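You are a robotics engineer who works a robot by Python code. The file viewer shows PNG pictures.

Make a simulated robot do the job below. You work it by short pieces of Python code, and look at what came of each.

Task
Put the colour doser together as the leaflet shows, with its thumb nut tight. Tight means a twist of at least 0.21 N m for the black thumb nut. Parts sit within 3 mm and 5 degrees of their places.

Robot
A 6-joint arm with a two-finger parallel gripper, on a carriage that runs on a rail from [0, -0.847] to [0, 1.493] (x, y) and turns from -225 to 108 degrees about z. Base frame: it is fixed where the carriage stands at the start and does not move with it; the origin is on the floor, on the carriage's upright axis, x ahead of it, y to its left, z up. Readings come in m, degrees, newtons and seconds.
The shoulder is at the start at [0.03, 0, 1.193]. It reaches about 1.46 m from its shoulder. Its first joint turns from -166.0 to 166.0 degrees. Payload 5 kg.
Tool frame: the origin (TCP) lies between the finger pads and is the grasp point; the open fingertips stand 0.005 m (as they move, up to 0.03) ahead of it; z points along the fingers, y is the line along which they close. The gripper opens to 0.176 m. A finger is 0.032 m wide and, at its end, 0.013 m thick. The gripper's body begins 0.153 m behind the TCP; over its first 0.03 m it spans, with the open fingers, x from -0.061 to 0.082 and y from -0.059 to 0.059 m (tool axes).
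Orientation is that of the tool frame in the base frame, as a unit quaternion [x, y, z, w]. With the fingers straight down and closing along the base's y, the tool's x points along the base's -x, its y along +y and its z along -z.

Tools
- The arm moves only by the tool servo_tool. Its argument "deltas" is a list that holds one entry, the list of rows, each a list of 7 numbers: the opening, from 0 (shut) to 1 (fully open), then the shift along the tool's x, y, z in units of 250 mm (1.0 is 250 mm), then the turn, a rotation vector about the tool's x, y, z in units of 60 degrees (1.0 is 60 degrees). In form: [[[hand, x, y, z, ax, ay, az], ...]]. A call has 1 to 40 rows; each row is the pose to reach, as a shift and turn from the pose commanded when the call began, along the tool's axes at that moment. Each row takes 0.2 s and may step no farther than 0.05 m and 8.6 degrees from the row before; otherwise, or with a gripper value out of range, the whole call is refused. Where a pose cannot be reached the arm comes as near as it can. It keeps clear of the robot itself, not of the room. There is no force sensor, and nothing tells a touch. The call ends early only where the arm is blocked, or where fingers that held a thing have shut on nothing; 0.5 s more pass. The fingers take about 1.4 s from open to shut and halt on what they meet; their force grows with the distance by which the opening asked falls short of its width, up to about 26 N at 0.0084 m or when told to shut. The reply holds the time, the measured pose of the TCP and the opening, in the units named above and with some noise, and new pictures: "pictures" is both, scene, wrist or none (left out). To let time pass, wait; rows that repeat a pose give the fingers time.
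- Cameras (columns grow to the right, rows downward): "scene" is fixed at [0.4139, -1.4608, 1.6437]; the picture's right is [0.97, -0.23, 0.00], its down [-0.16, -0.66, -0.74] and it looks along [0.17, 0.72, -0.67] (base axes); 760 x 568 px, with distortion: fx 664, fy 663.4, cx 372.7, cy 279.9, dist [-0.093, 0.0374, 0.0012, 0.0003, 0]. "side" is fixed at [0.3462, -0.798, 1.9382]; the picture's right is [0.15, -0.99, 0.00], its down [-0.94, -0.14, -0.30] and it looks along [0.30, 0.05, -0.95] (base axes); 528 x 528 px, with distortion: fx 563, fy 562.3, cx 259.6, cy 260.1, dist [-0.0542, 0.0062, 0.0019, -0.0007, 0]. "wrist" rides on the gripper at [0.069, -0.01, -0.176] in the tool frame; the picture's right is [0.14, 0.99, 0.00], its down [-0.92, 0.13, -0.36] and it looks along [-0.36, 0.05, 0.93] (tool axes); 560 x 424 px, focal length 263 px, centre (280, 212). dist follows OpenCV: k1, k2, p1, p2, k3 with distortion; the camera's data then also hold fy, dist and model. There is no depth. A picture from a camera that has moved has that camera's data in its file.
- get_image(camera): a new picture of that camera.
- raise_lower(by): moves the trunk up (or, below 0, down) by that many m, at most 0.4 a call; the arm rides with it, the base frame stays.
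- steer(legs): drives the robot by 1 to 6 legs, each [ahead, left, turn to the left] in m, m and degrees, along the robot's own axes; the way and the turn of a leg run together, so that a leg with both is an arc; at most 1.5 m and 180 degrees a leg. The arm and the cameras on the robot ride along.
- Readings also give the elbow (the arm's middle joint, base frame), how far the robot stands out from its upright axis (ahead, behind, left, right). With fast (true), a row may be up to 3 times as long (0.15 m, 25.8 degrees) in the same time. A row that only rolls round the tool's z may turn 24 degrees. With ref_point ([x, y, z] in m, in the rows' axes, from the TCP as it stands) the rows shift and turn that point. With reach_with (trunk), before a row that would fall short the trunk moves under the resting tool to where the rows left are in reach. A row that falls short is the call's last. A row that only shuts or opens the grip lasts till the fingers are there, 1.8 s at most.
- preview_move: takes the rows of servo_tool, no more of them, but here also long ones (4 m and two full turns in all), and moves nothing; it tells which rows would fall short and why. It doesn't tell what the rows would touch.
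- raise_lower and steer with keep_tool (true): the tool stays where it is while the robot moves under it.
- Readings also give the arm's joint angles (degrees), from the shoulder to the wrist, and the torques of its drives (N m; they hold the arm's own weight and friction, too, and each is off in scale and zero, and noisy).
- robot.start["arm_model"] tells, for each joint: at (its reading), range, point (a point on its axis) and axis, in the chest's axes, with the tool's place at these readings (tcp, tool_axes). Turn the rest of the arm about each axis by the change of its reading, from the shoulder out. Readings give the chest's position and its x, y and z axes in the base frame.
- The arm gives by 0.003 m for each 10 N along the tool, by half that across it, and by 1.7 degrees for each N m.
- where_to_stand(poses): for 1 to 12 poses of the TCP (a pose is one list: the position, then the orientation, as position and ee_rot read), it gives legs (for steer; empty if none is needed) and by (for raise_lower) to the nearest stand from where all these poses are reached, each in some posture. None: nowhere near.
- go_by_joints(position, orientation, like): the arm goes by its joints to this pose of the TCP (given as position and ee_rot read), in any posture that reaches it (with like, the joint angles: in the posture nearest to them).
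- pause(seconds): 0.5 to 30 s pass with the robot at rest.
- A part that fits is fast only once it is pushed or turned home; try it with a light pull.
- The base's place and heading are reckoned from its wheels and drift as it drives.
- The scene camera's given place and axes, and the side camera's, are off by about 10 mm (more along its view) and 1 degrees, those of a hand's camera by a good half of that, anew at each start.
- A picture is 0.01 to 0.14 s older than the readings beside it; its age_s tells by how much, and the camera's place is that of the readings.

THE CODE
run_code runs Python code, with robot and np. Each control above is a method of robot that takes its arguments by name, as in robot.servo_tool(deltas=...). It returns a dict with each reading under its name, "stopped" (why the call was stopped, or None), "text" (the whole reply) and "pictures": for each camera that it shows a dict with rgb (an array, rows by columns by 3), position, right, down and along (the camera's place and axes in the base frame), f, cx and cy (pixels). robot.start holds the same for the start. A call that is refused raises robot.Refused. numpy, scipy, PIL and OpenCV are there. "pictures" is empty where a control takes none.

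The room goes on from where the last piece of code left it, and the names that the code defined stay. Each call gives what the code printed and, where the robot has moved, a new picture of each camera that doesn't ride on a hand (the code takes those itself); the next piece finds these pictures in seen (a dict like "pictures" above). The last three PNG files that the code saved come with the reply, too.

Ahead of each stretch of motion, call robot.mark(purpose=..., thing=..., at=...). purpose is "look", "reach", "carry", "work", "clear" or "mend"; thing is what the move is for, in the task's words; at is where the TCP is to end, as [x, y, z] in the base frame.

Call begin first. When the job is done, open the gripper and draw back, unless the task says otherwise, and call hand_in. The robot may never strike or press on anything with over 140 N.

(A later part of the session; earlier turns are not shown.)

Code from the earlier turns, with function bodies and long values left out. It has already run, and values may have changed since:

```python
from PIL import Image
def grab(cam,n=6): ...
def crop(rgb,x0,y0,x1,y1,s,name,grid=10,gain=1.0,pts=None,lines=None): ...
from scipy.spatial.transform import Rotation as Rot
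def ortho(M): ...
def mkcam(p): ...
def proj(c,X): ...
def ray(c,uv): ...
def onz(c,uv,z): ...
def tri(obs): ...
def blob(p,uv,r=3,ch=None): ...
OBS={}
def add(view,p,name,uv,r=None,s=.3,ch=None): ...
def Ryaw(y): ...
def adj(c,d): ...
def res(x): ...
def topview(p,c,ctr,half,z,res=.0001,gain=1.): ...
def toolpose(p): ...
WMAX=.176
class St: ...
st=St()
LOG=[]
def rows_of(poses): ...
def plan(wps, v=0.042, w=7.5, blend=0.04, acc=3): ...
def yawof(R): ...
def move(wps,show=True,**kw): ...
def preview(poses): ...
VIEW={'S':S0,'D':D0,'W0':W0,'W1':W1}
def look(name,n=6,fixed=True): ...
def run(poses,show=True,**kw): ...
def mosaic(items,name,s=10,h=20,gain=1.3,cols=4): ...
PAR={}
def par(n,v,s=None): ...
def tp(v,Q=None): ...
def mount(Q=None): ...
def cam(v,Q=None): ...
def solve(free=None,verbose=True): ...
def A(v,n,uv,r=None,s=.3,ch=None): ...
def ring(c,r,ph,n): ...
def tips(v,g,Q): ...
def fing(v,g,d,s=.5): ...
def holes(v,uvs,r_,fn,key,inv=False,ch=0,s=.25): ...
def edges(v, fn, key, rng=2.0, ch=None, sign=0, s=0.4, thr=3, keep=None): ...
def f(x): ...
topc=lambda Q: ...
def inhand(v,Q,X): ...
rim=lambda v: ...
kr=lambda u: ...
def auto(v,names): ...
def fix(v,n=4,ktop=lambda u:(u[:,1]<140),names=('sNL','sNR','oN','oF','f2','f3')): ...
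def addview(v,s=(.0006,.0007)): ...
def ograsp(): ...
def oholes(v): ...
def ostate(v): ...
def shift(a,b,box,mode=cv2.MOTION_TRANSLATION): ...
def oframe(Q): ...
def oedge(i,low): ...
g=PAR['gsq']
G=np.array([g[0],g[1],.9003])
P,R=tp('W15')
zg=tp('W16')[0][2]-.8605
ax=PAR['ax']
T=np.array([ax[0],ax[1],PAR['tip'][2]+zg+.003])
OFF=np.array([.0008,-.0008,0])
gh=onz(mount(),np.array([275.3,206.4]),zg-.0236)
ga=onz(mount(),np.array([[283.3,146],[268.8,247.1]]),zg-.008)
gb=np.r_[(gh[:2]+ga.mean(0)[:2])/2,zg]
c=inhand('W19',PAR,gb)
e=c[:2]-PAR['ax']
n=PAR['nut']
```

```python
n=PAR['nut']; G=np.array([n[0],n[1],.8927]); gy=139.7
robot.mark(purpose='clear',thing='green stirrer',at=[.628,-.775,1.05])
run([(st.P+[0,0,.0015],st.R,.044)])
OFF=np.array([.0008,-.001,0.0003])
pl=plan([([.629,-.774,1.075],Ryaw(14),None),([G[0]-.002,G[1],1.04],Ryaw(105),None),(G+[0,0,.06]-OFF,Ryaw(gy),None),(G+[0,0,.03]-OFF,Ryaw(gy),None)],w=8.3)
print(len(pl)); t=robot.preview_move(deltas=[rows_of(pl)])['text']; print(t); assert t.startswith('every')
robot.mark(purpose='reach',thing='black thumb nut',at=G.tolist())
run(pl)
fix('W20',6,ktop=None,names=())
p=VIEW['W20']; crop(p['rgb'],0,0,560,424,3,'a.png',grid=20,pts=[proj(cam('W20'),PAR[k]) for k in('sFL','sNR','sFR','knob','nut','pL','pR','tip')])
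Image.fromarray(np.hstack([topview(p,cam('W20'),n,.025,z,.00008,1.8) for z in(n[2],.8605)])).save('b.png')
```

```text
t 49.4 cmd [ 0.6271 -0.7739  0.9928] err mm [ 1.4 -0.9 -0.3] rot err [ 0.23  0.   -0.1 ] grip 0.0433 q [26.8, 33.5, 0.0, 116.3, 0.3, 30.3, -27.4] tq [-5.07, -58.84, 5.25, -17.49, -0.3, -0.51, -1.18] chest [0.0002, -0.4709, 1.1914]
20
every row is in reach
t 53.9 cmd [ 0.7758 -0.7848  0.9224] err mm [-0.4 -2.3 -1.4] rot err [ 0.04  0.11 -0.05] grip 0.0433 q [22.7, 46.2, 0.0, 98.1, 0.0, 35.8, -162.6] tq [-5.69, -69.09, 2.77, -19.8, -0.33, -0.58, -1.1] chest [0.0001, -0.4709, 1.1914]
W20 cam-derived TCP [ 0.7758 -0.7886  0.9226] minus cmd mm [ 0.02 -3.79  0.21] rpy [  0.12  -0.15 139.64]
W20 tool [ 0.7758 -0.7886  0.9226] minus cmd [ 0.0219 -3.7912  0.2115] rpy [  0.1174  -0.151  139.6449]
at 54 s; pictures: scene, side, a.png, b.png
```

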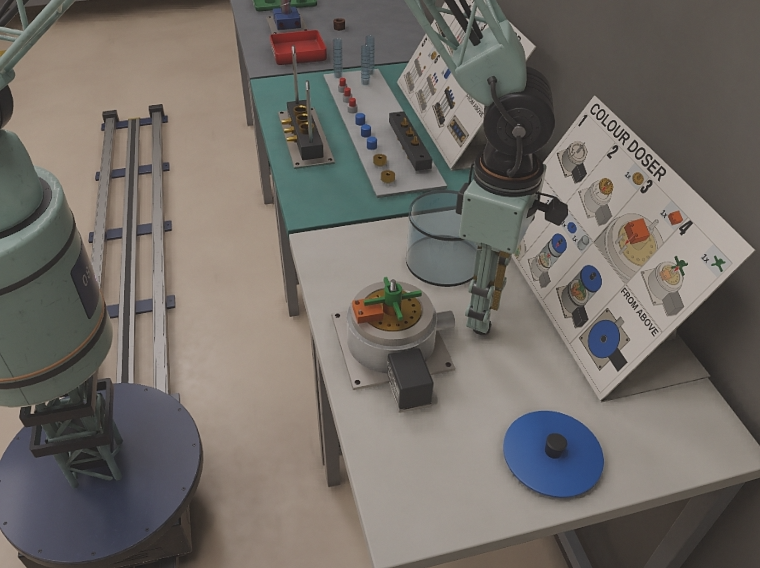

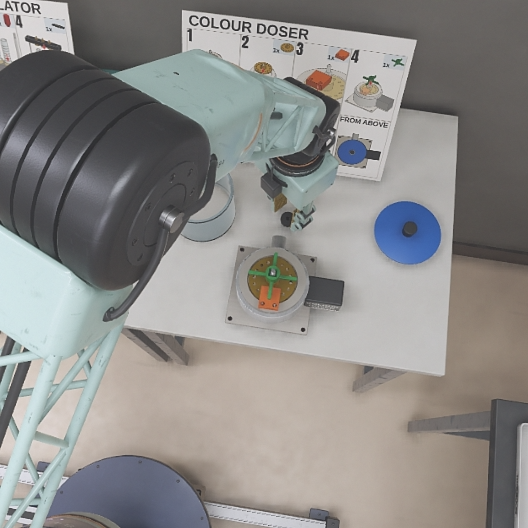

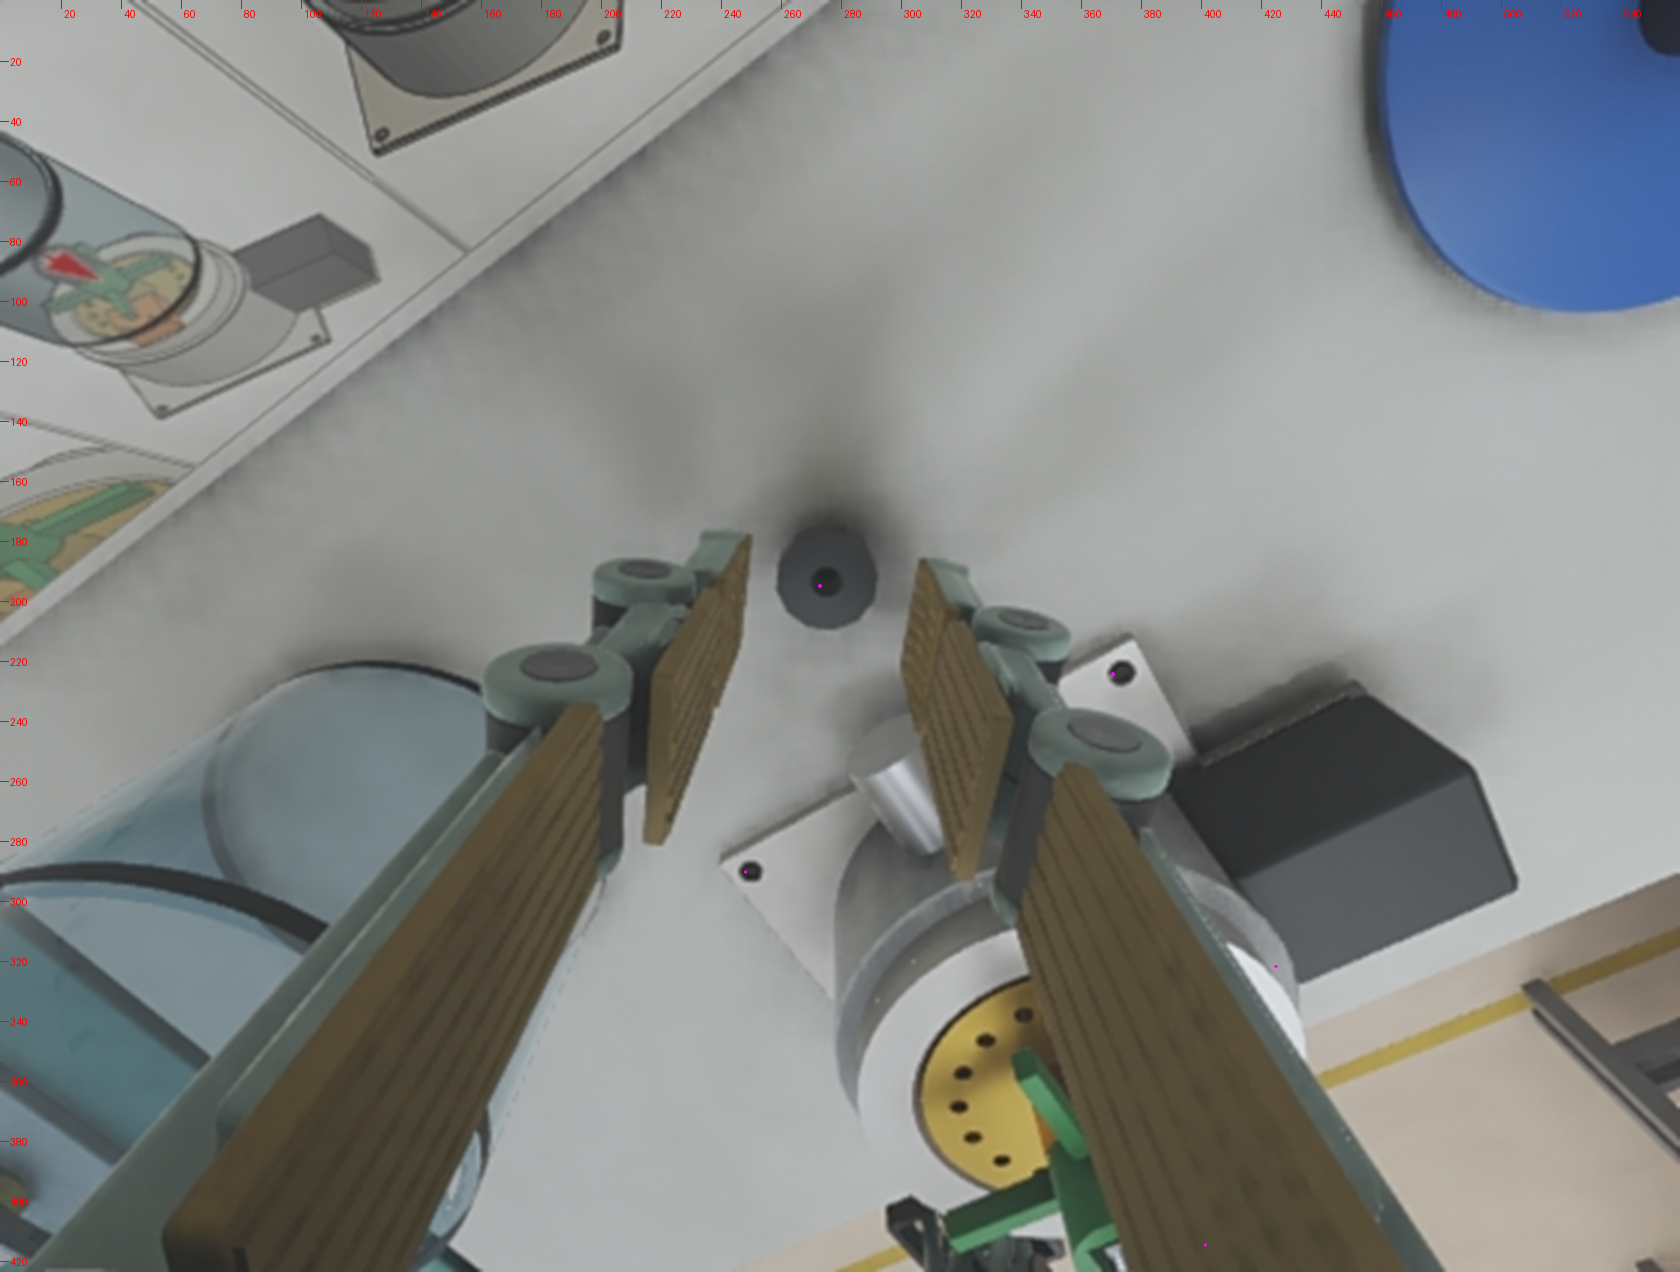

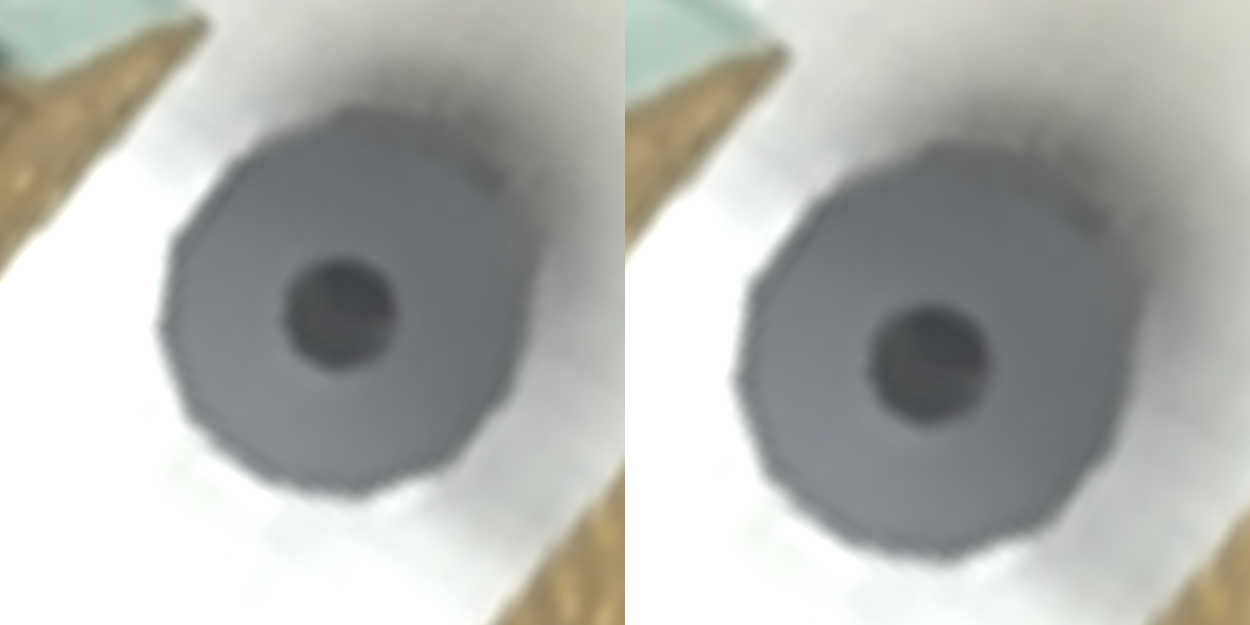

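```python
A('W20','nut',(275,193.3),6.8); A('W20','sFR',(373.3,223.6),6.5); A('W20','sFL',(249.5,290),5.5)
solve(verbose=False); n=PAR['nut']; P,R=tp('W20'); print(n,P,PAR['cW'],PAR['eW20'],PAR['ax'],PAR['tip'])
G=np.array([n[0],n[1],n[2]+.0165])
move([(st.P+(G-P),Ryaw(139.7),.040)],v=.016)
look('W21a',3,False)
def nuth(v,z,uv=(276,205)): return onz(mount(),blob(VIEW[v],uv,8),z)
print('nut in tool before closing',nuth('W21a',.0165)*1e3)
run([(st.P,st.R,0.)])
fix('W21',6,ktop=None,names=('sFR','sFL')); zn=tp('W21')[0][2]-n[2]; print(zn,nuth('W21',zn)*1e3)
crop(VIEW['W21']['rgb'],230,160,330,250,10,'a.png',gain=1.6,pts=proj(mount(),[[0,0,zn],nuth('W21',zn)]))
```

```text
[ 0.7768 -0.7859  0.8759] [ 0.776  -0.7865  0.922 ] [ 0.0035 -0.0002  0.004  -0.0022  0.0039 -0.0011] [ 0.0002  0.0021 -0.0006  0.0001 -0.0001  0.    ] [ 0.6288 -0.7757] [ 0.6288 -0.7756  0.9918]
t 55.2 cmd [ 0.7766 -0.7843  0.8928] err mm [-0.2 -1.6  0.3] rot err [ 0.08  0.22 -0.05] grip 0.041 q [22.6, 48.1, 0.0, 98.3, 0.0, 33.8, -162.5] tq [-4.55, -68.96, 5.12, -19.82, -0.01, -0.81, -1.22] chest [0.0001, -0.4709, 1.1915]
W21a cam-derived TCP [ 0.7755 -0.787   0.8946] minus cmd mm [-1.1  -2.75  1.8 ] rpy [  0.18  -0.16 139.62]
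nut in tool before closing [ 0.6835  0.1462 16.5   ]
t 55.9 cmd [ 0.7766 -0.7843  0.8928] err mm [-0.2 -1.6  0.1] rot err [ 0.04  0.11 -0.05] grip 0.029 q [22.6, 48.1, 0.0, 98.3, 0.0, 33.7, -162.5] tq [-5.71, -70.09, 3.42, -20.27, -0.19, -0.56, -1.33] chest [0.0002, -0.4709, 1.1914]
W21 cam-derived TCP [ 0.7756 -0.787   0.8945] minus cmd mm [-1.04 -2.68  1.68] rpy [  0.17  -0.13 139.63]
skip W21 sFR [2.4875 1.0884]
W21 tool [ 0.777  -0.7861  0.8943] minus cmd [ 0.3238 -1.7943  1.4948] rpy [  0.1705  -0.1326 139.6175]
0.018393291377224008 [-0.0302 -0.0803 18.3933]
at 56 s; pictures: scene, side, a.png
```

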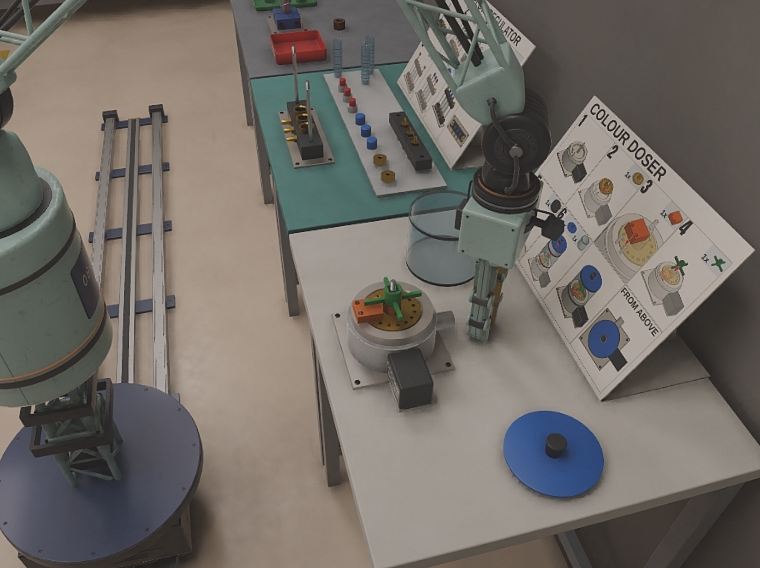

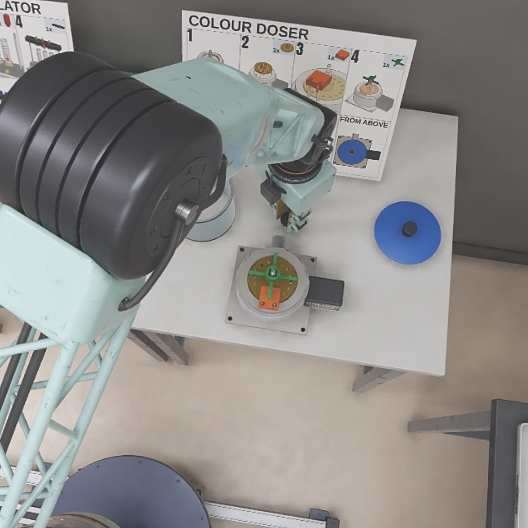

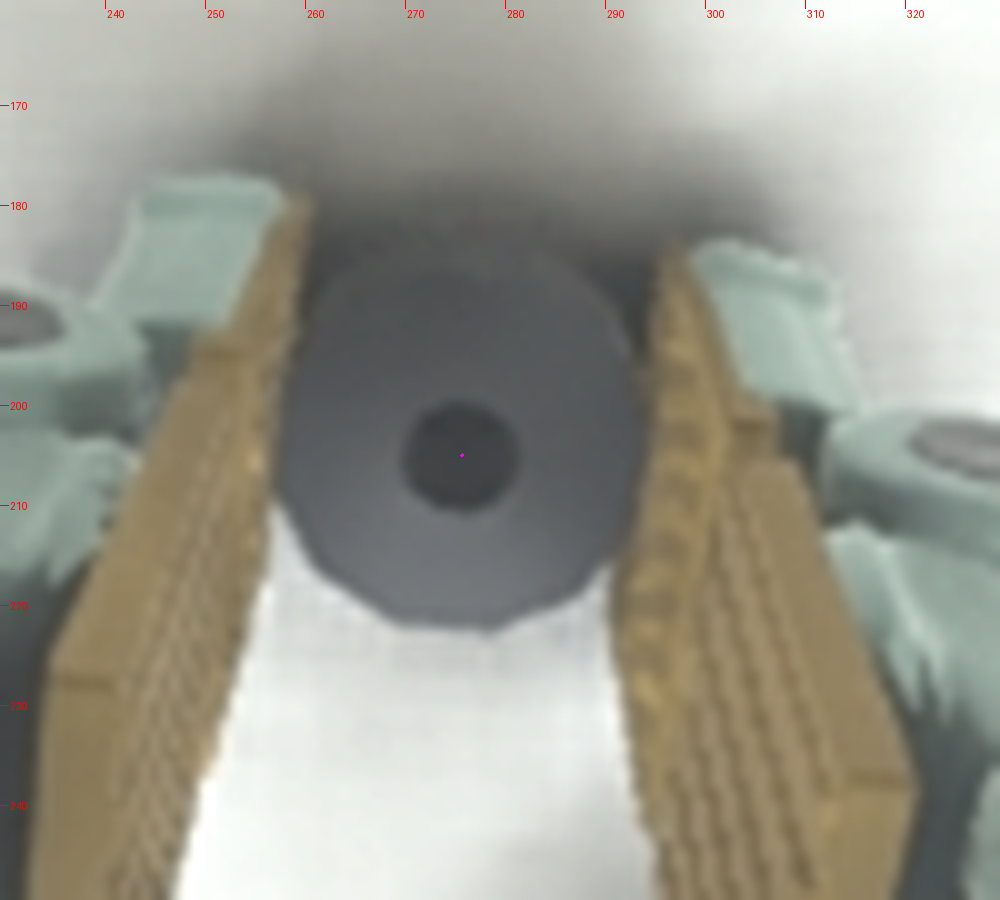

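```python
ax=PAR['ax']; zb=.0333; T=np.array([ax[0],ax[1],PAR['tip'][2]+zb+.003]); OFF=np.array([.0005,-.0016,.0005])
robot.mark(purpose='carry',thing='black thumb nut',at=[ax[0],ax[1],1.02])
move([(st.P+[-.003,0,.135],None,None),(T-OFF+[.014,-.001,.036],None,None),(T-OFF+[0,0,.016],None,None),(T-OFF,None,None)])
look('W22',8); addview('W22')
crop(VIEW['W22']['rgb'],180,50,380,270,6,'a.png',gain=1.2,pts=np.r_[proj(cam('W22'),topc(PAR)),[proj(cam('W22'),PAR[k]) for k in('pL','pR','tip','sFL','sFR','sNR')]]); crop(VIEW['S22']['rgb'],335,230,455,350,8,'b.png',gain=1.4)
```

```text
t 58.4 cmd [ 0.6283 -0.7741  1.0276] err mm [-0.2 -2.  -0.2] rot err [ 0.08  0.22 -0.05] grip 0.029 q [26.7, 31.1, 0.0, 115.1, -0.1, 34.0, -166.6] tq [-6.37, -52.6, 3.48, -21.05, -0.4, -0.67, -1.43] chest [0.0, -0.4709, 1.1914]
W22 cam-derived TCP [ 0.6289 -0.7766  1.0285] minus cmd mm [ 0.61 -2.47  0.95] rpy [  0.09  -0.23 139.71]
at 58 s; pictures: scene, side, a.png, b.png
```

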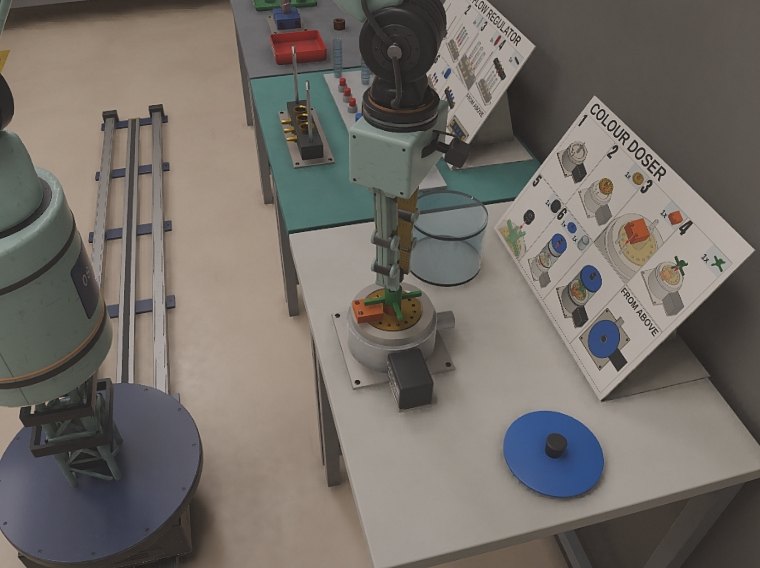

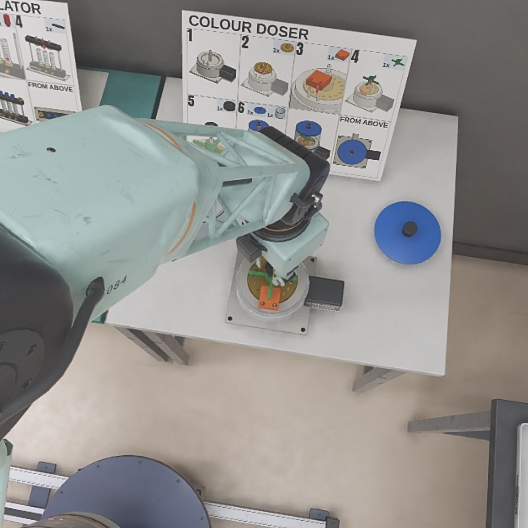

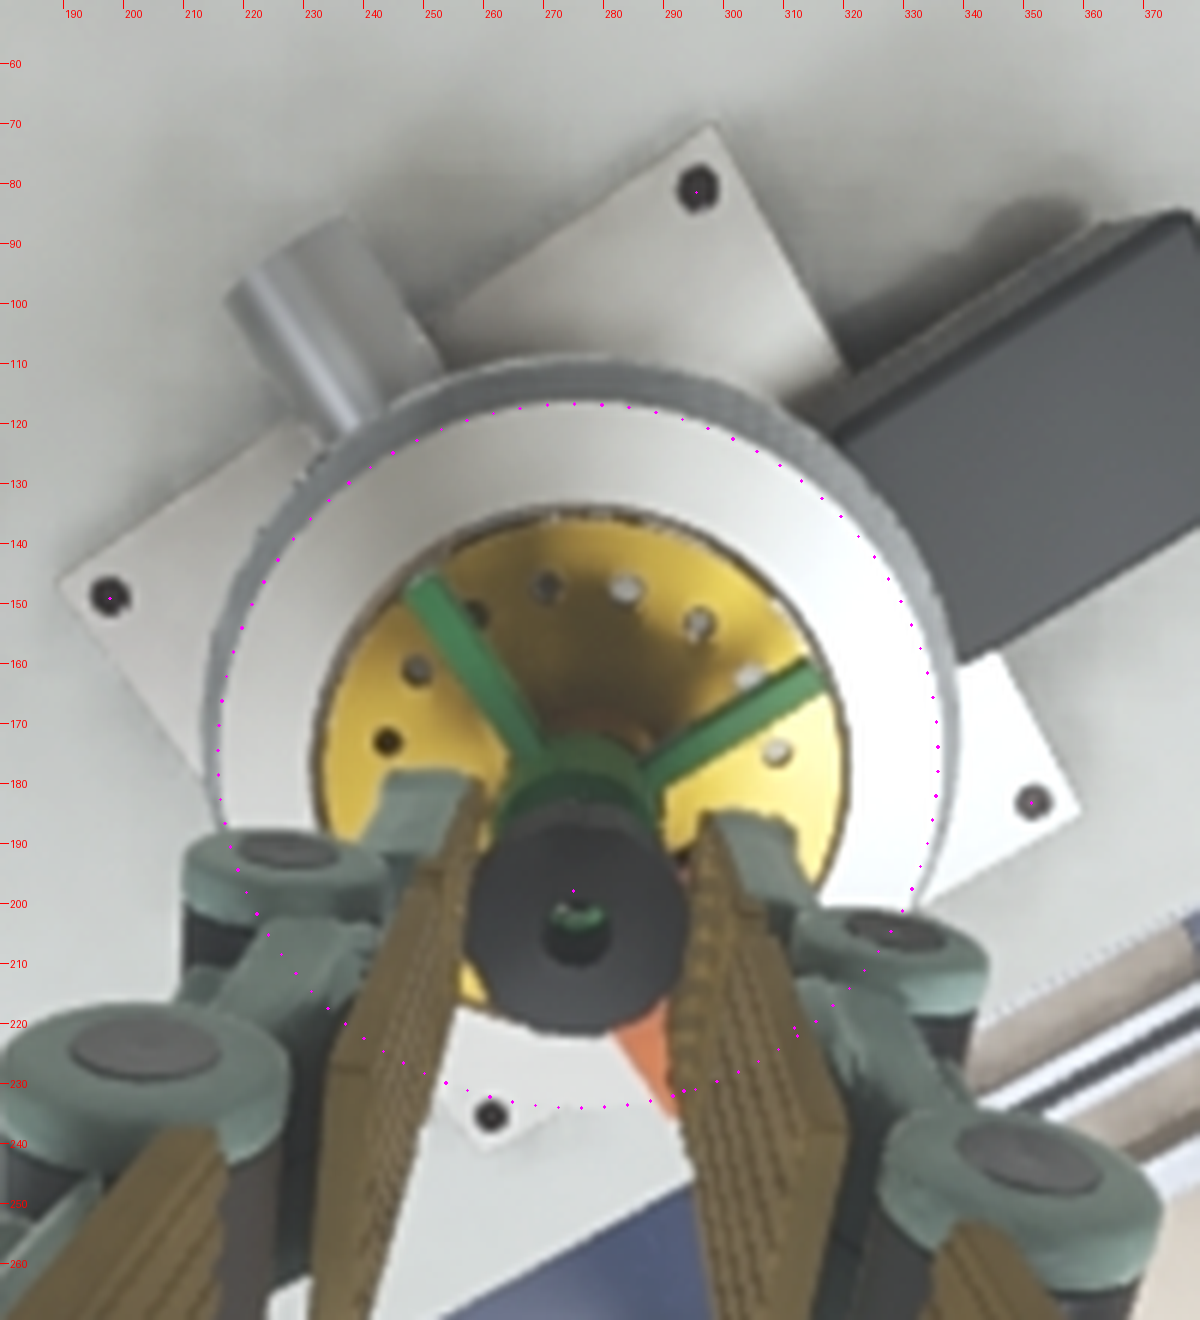

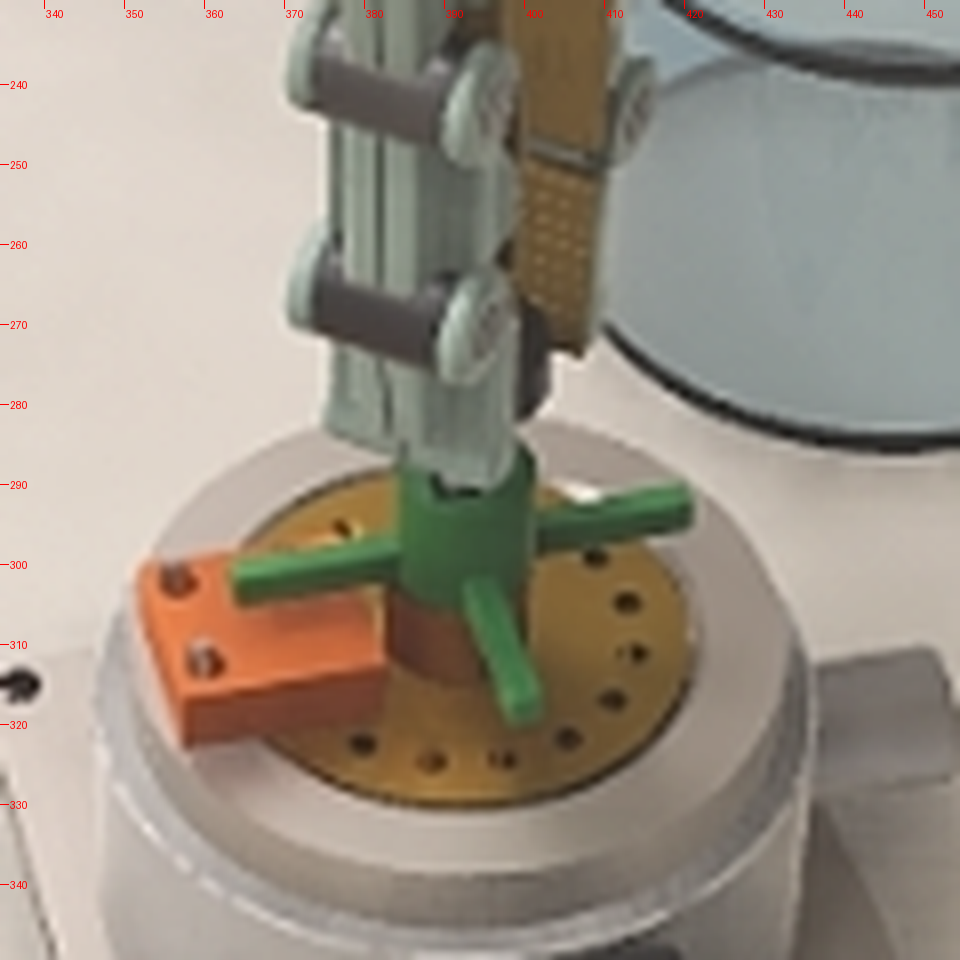

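```python
auto('W22',['sFR','sFL','sNR','sNL']); edges('W22',topc,'top',keep=lambda u:u[:,1]<135,thr=6)
solve(verbose=False); print(PAR['cW'],PAR['ax'],PAR['tip'],PAR['eW22'])
nb=np.array([.0002,0,zb]); c=inhand('W22',PAR,nb); e=c[:2]-PAR['ax']; print(c,e*1e3); assert np.linalg.norm(e)<.0015
move([(st.P-[e[0],e[1],.002],None,None),(st.P-[e[0]+.0002,e[1],.0145],None,None)],v=.004,blend=.001)
def nstate(v,names=('sFR','sFL','sNR','sNL'),pic='a.png'):
    look(v,5); addview(v); c_=cam(v)
    ok=[n for n in names if (lambda u:u[1]<172 or (u[1]<186 and abs(u[0]-276)>45))(proj(c_,PAR[n]))]
    for n in ok: A(v,n,proj(c_,PAR[n]),6.5); A(v,n,OBS[(v,n)][0],5.8)
    solve(['e'+v],False)
    c=inhand(v,PAR,nb); print(v,ok,'nut bottom z',round(c[2],4),'xy off',(c[:2]-PAR['ax'])*1e3,'tool-cmd',(tp(v)[0]-st.P)*1e3)
    crop(VIEW[v]['rgb'],215,125,335,245,8,pic,gain=1.4,pts=[proj(cam(v),PAR['tip'])]); return c
nstate('W23')
```

```text
[ 0.0034 -0.0002  0.004  -0.0022  0.0041 -0.0007] [ 0.6287 -0.7759] [ 0.6287 -0.7758  0.9919] [-0.0002  0.0005 -0.0005 -0.0001  0.0001  0.    ]
[ 0.6287 -0.7762  0.9947] [-0.0015 -0.3083]
t 59.6 cmd [ 0.6281 -0.7738  1.0131] err mm [ 0.3 -3.2  1.8] rot err [ 0.04  0.11 -0.05] grip 0.029 q [26.7, 31.9, 0.0, 115.6, -0.1, 32.7, -166.6] tq [-4.73, -50.68, 3.34, -21.94, 0.37, -0.85, -1.24] chest [0.0, -0.4708, 1.1915]
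W23 cam-derived TCP [ 0.6286 -0.777   1.0166] minus cmd mm [ 0.51 -3.24  3.51] rpy [  0.18  -0.1  139.72]
W23 ['sFR', 'sFL'] nut bottom z 0.9831 xy off [-0.3026 -0.4586] tool-cmd [ 0.2663 -2.3669  3.3685]
at 60 s; pictures: scene, side, a.png
```

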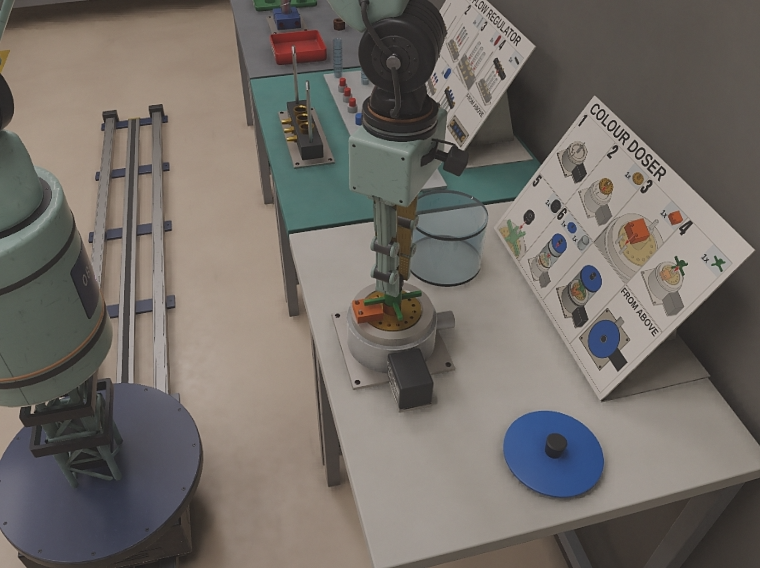

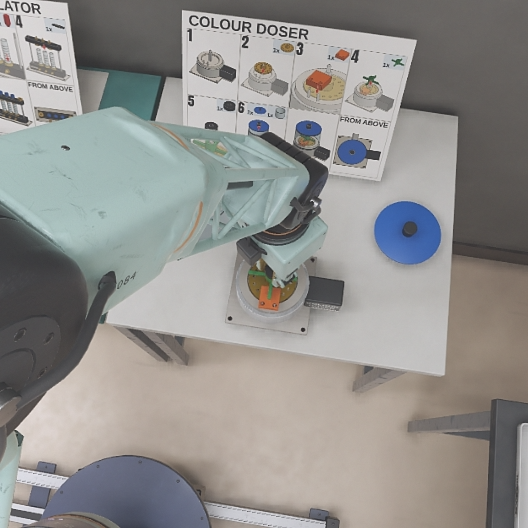

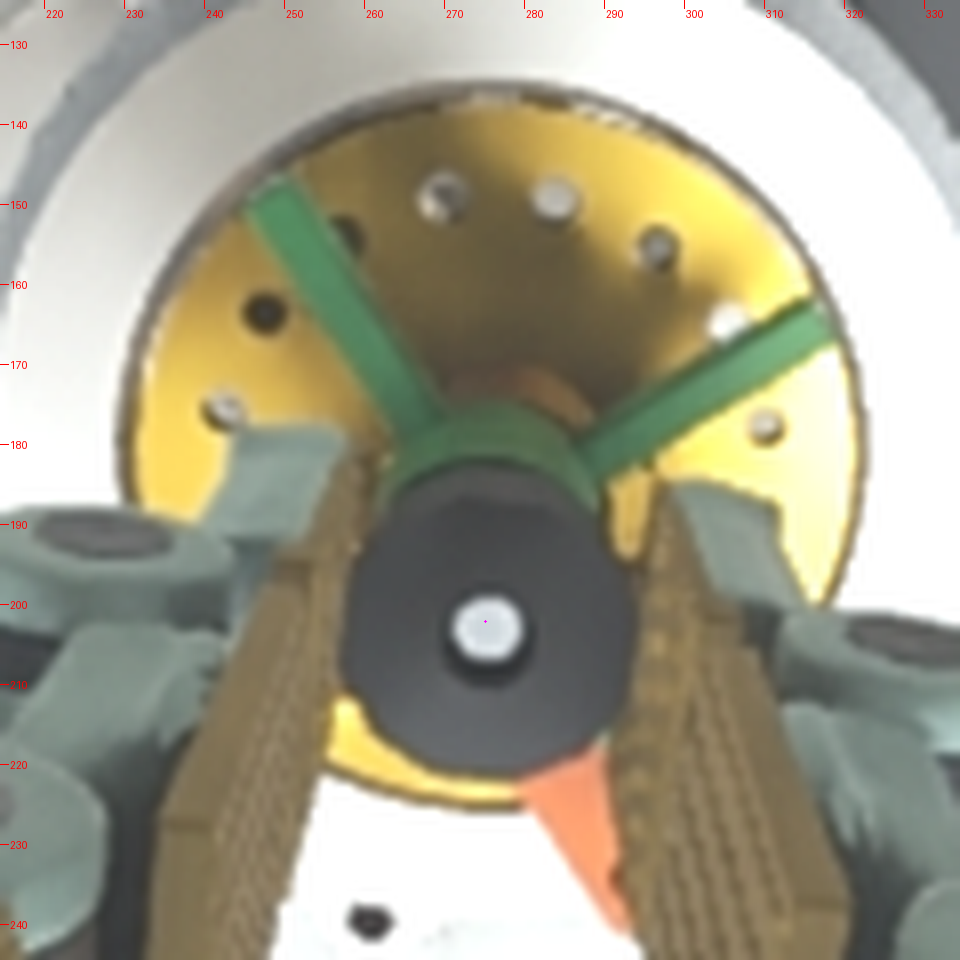

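```python
def roll(deg,g=None,dz=0.,w=22.,acc=3,show=True,pre=(),post=(),test=False):
    # deg>0: clockwise seen from above; dz>0: down
    g=st.g if g is None else g; n=1
    while True:
        k=np.arange(n); sp=np.minimum(1,np.minimum(k+1,n-k)/acc)
        if sp.sum()*w>=abs(deg): break
        n+=1
    s=np.cumsum(sp)/sp.sum()
    rows=[[q/WMAX,0,0,0,0,0,0] for q in pre]+[[g/WMAX,0,0,float(dz*t/.25),0,0,float(deg*t/60)] for t in s]+[[q/WMAX,0,0,dz/.25,0,0,deg/60] for q in post]
    if test: print(robot.preview_move(deltas=[rows])['text']); return
    r=robot.servo_tool(deltas=[rows])
    st.P=st.P+st.R.apply([0,0,dz]); st.R=st.R*Rot.from_euler('z',deg,degrees=True); st.g=post[-1] if post else g; st.last=r
    LOG.append((st.P.copy(),st.R,st.g,{k:v for k,v in r.items() if k!='pictures'}))
    if show: print('t',r['time'],'cmd',st.P,'err mm',np.round((np.array(r['position'])-st.P)*1e3,1),'rot err',np.round((Rot.from_quat(r['ee_rot'])*st.R.inv()).as_rotvec(degrees=True),2),'grip',r['grip_width'],'q7',r['joint angles'][6],'tq',r['joint torques'])
    ex=[l for l in r['text'].split('\n') if l.split(':')[0] not in robot.start and not l.startswith('joints allow')]
    if r['stopped'] or ex: print('!!',r['stopped'],ex)
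    return r
tq=np.array([l[3]['joint torques'][6] for l in LOG]); print(tq.mean(),tq.std()); TQ0=tq.mean()
roll(330,test=True)
robot.mark(purpose='work',thing='black thumb nut',at=[ax[0],ax[1],1.0095])
roll(150)
nstate('W24'); crop(VIEW['S24']['rgb'],335,230,455,350,8,'b.png',gain=1.4)
```

```text
-1.2067857142857144 0.14200235338664965
every row is in reach
t 62.0 cmd [ 0.6281 -0.7738  1.0131] err mm [ 1.  -2.4  0.9] rot err [-0.11  0.01  0.2 ] grip 0.028 q7 -16.8 tq [-5.04, -52.17, 4.81, -16.63, -0.16, 0.34, -1.41]
W24 cam-derived TCP [ 0.6288 -0.7758  1.0152] minus cmd mm [ 0.74 -2.    2.15] rpy [ -0.1   -0.09 -10.12]
W24 ['sNR', 'sNL'] nut bottom z 0.982 xy off [0.0505 0.5055] tool-cmd [ 0.8099 -1.5377  2.2036]
at 62 s; pictures: scene, side, a.png, b.png
```

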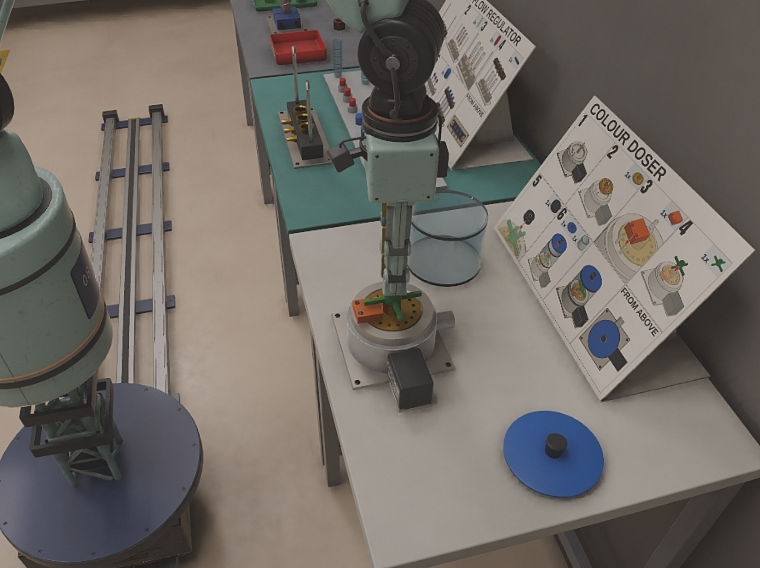

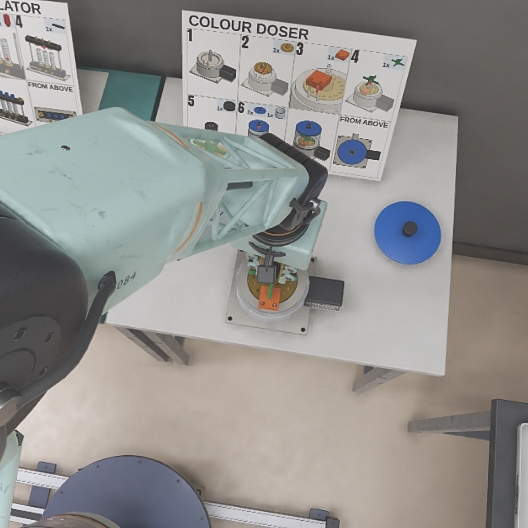

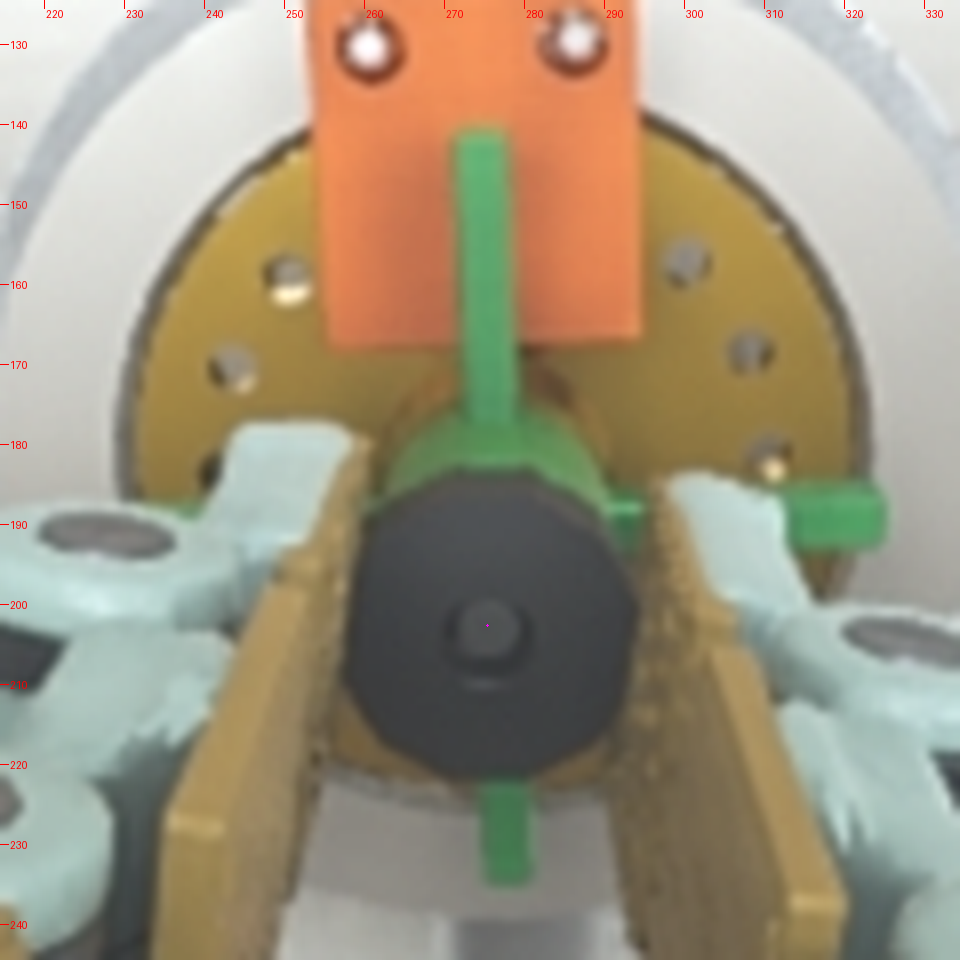

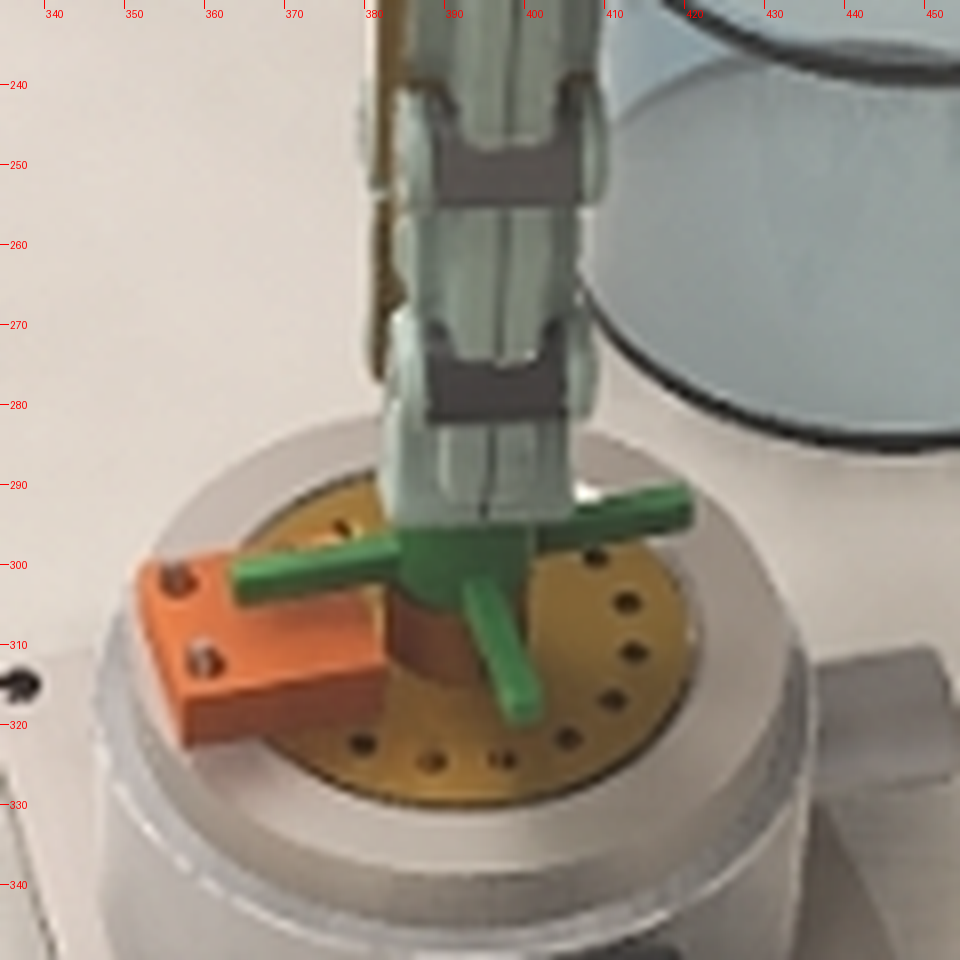

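```python
roll(180)
nstate('W25'); crop(VIEW['S25']['rgb'],335,230,455,350,8,'b.png',gain=1.4)
```

```text
t 64.8 cmd [ 0.6281 -0.7738  1.0131] err mm [-1.6 -2.1  2.1] rot err [ 0.    0.   -0.03] grip 0.028 q7 163.3 tq [-4.16, -54.35, 5.07, -18.94, -0.21, -0.57, -1.25]
W25 cam-derived TCP [ 0.6278 -0.7768  1.014 ] minus cmd mm [-0.28 -3.04  0.96] rpy [  0.07   0.01 169.82]
W25 ['sFR', 'sFL'] nut bottom z 0.9808 xy off [-0.4685 -0.4179] tool-cmd [-0.0569 -2.419   1.0327]
at 65 s; pictures: scene, side, a.png, b.png
```

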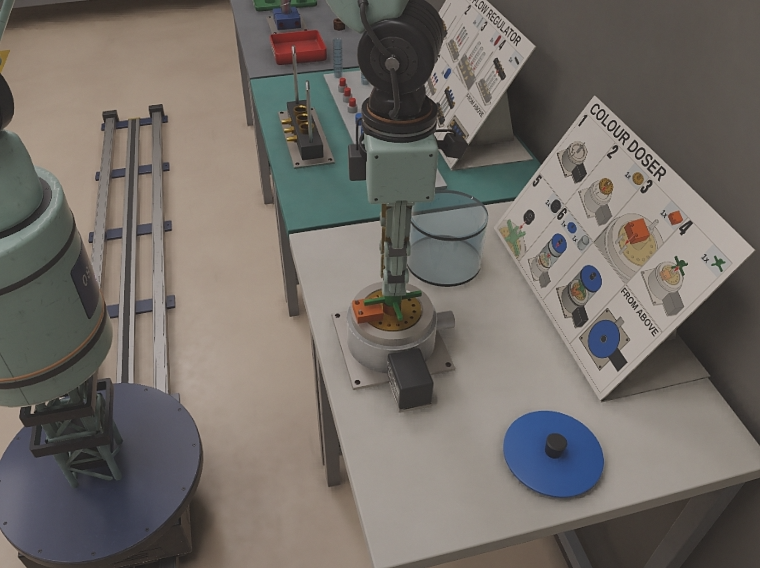

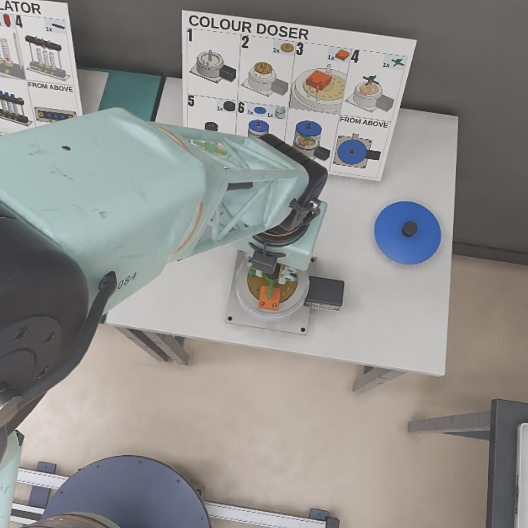

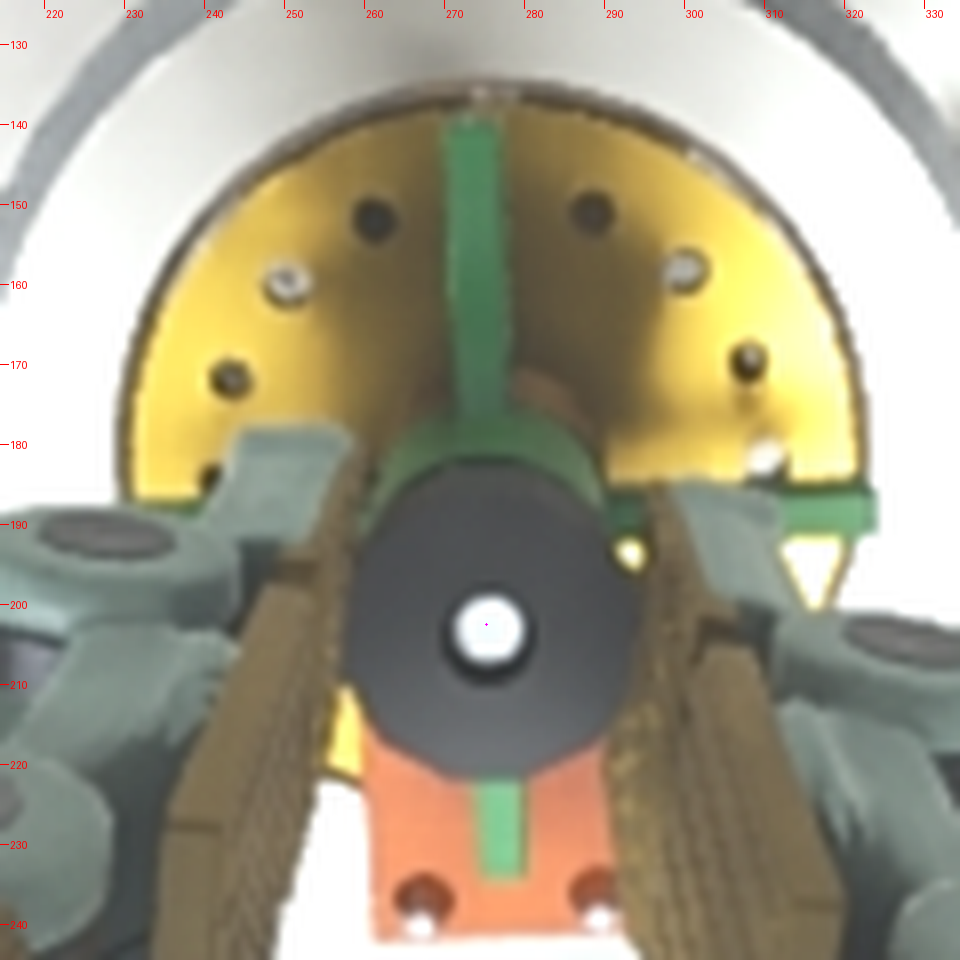

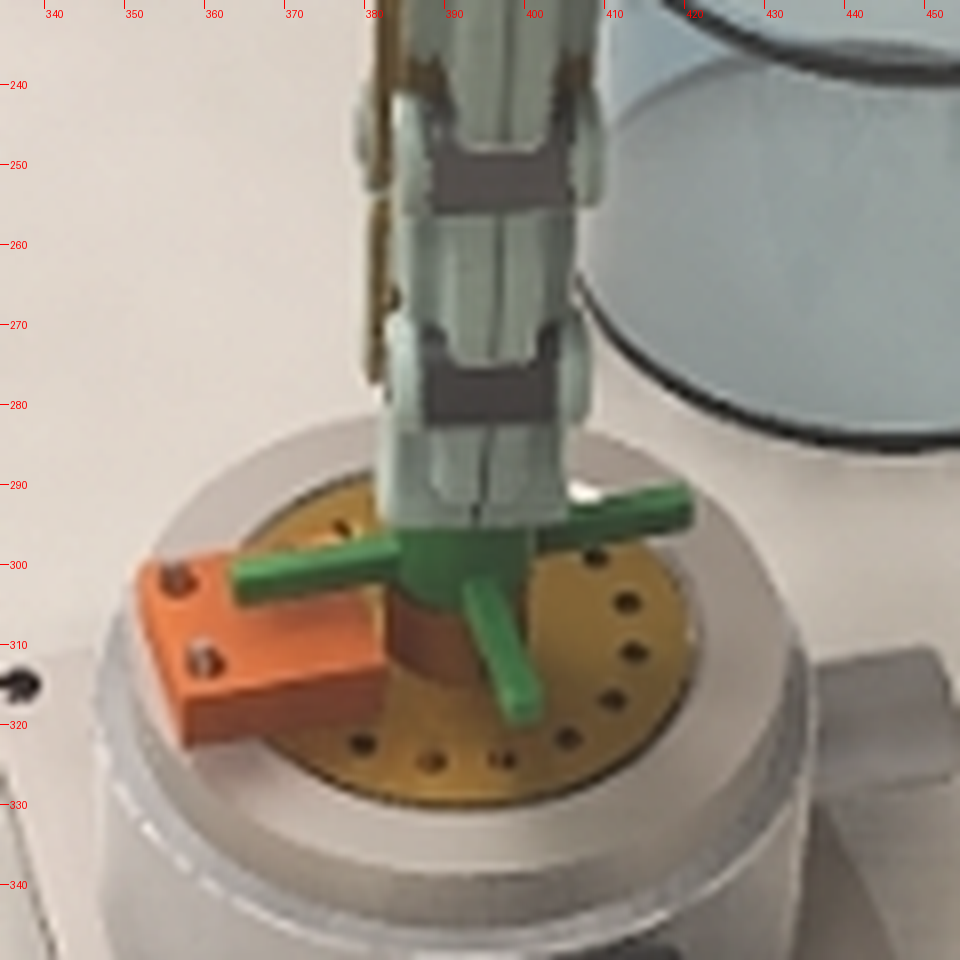

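```python
roll(-330,g=.04,pre=[.04],w=23.5,acc=2)
nstate('W26'); 
crop(VIEW['S26']['rgb'],365,250,425,320,12,'/tmp/1.bmp',gain=1.6); crop(VIEW['S23']['rgb'],365,250,425,320,12,'/tmp/2.bmp',gain=1.6)
Image.fromarray(np.hstack([np.array(Image.open(f'/tmp/{i}.bmp')) for i in(2,1)])).save('b.png')
print('nut in scene',shift('S23','S26',(399,272,405,290)),'finger',shift('S23','S26',(372,240,398,285)))
```

```text
t 69.7 cmd [ 0.6281 -0.7738  1.0131] err mm [ 0.2 -0.7 -1.4] rot err [-0.   -0.    0.31] grip 0.0399 q7 -166.8 tq [-3.09, -55.3, 5.99, -19.58, -0.18, -0.71, -1.25]
W26 cam-derived TCP [ 0.6273 -0.7761  1.0132] minus cmd mm [-0.78 -2.28  0.16] rpy [  0.08   0.01 139.97]
W26 ['sFR', 'sFL'] nut bottom z 0.9799 xy off [-0.926   0.3203] tool-cmd [-0.4496 -1.5922  0.0988]
nut in scene (array([ 0.24, -1.34]), 0.92) finger (array([-2.5 ,  4.18]), 0.971)
at 70 s; pictures: scene, side, a.png, b.png
```

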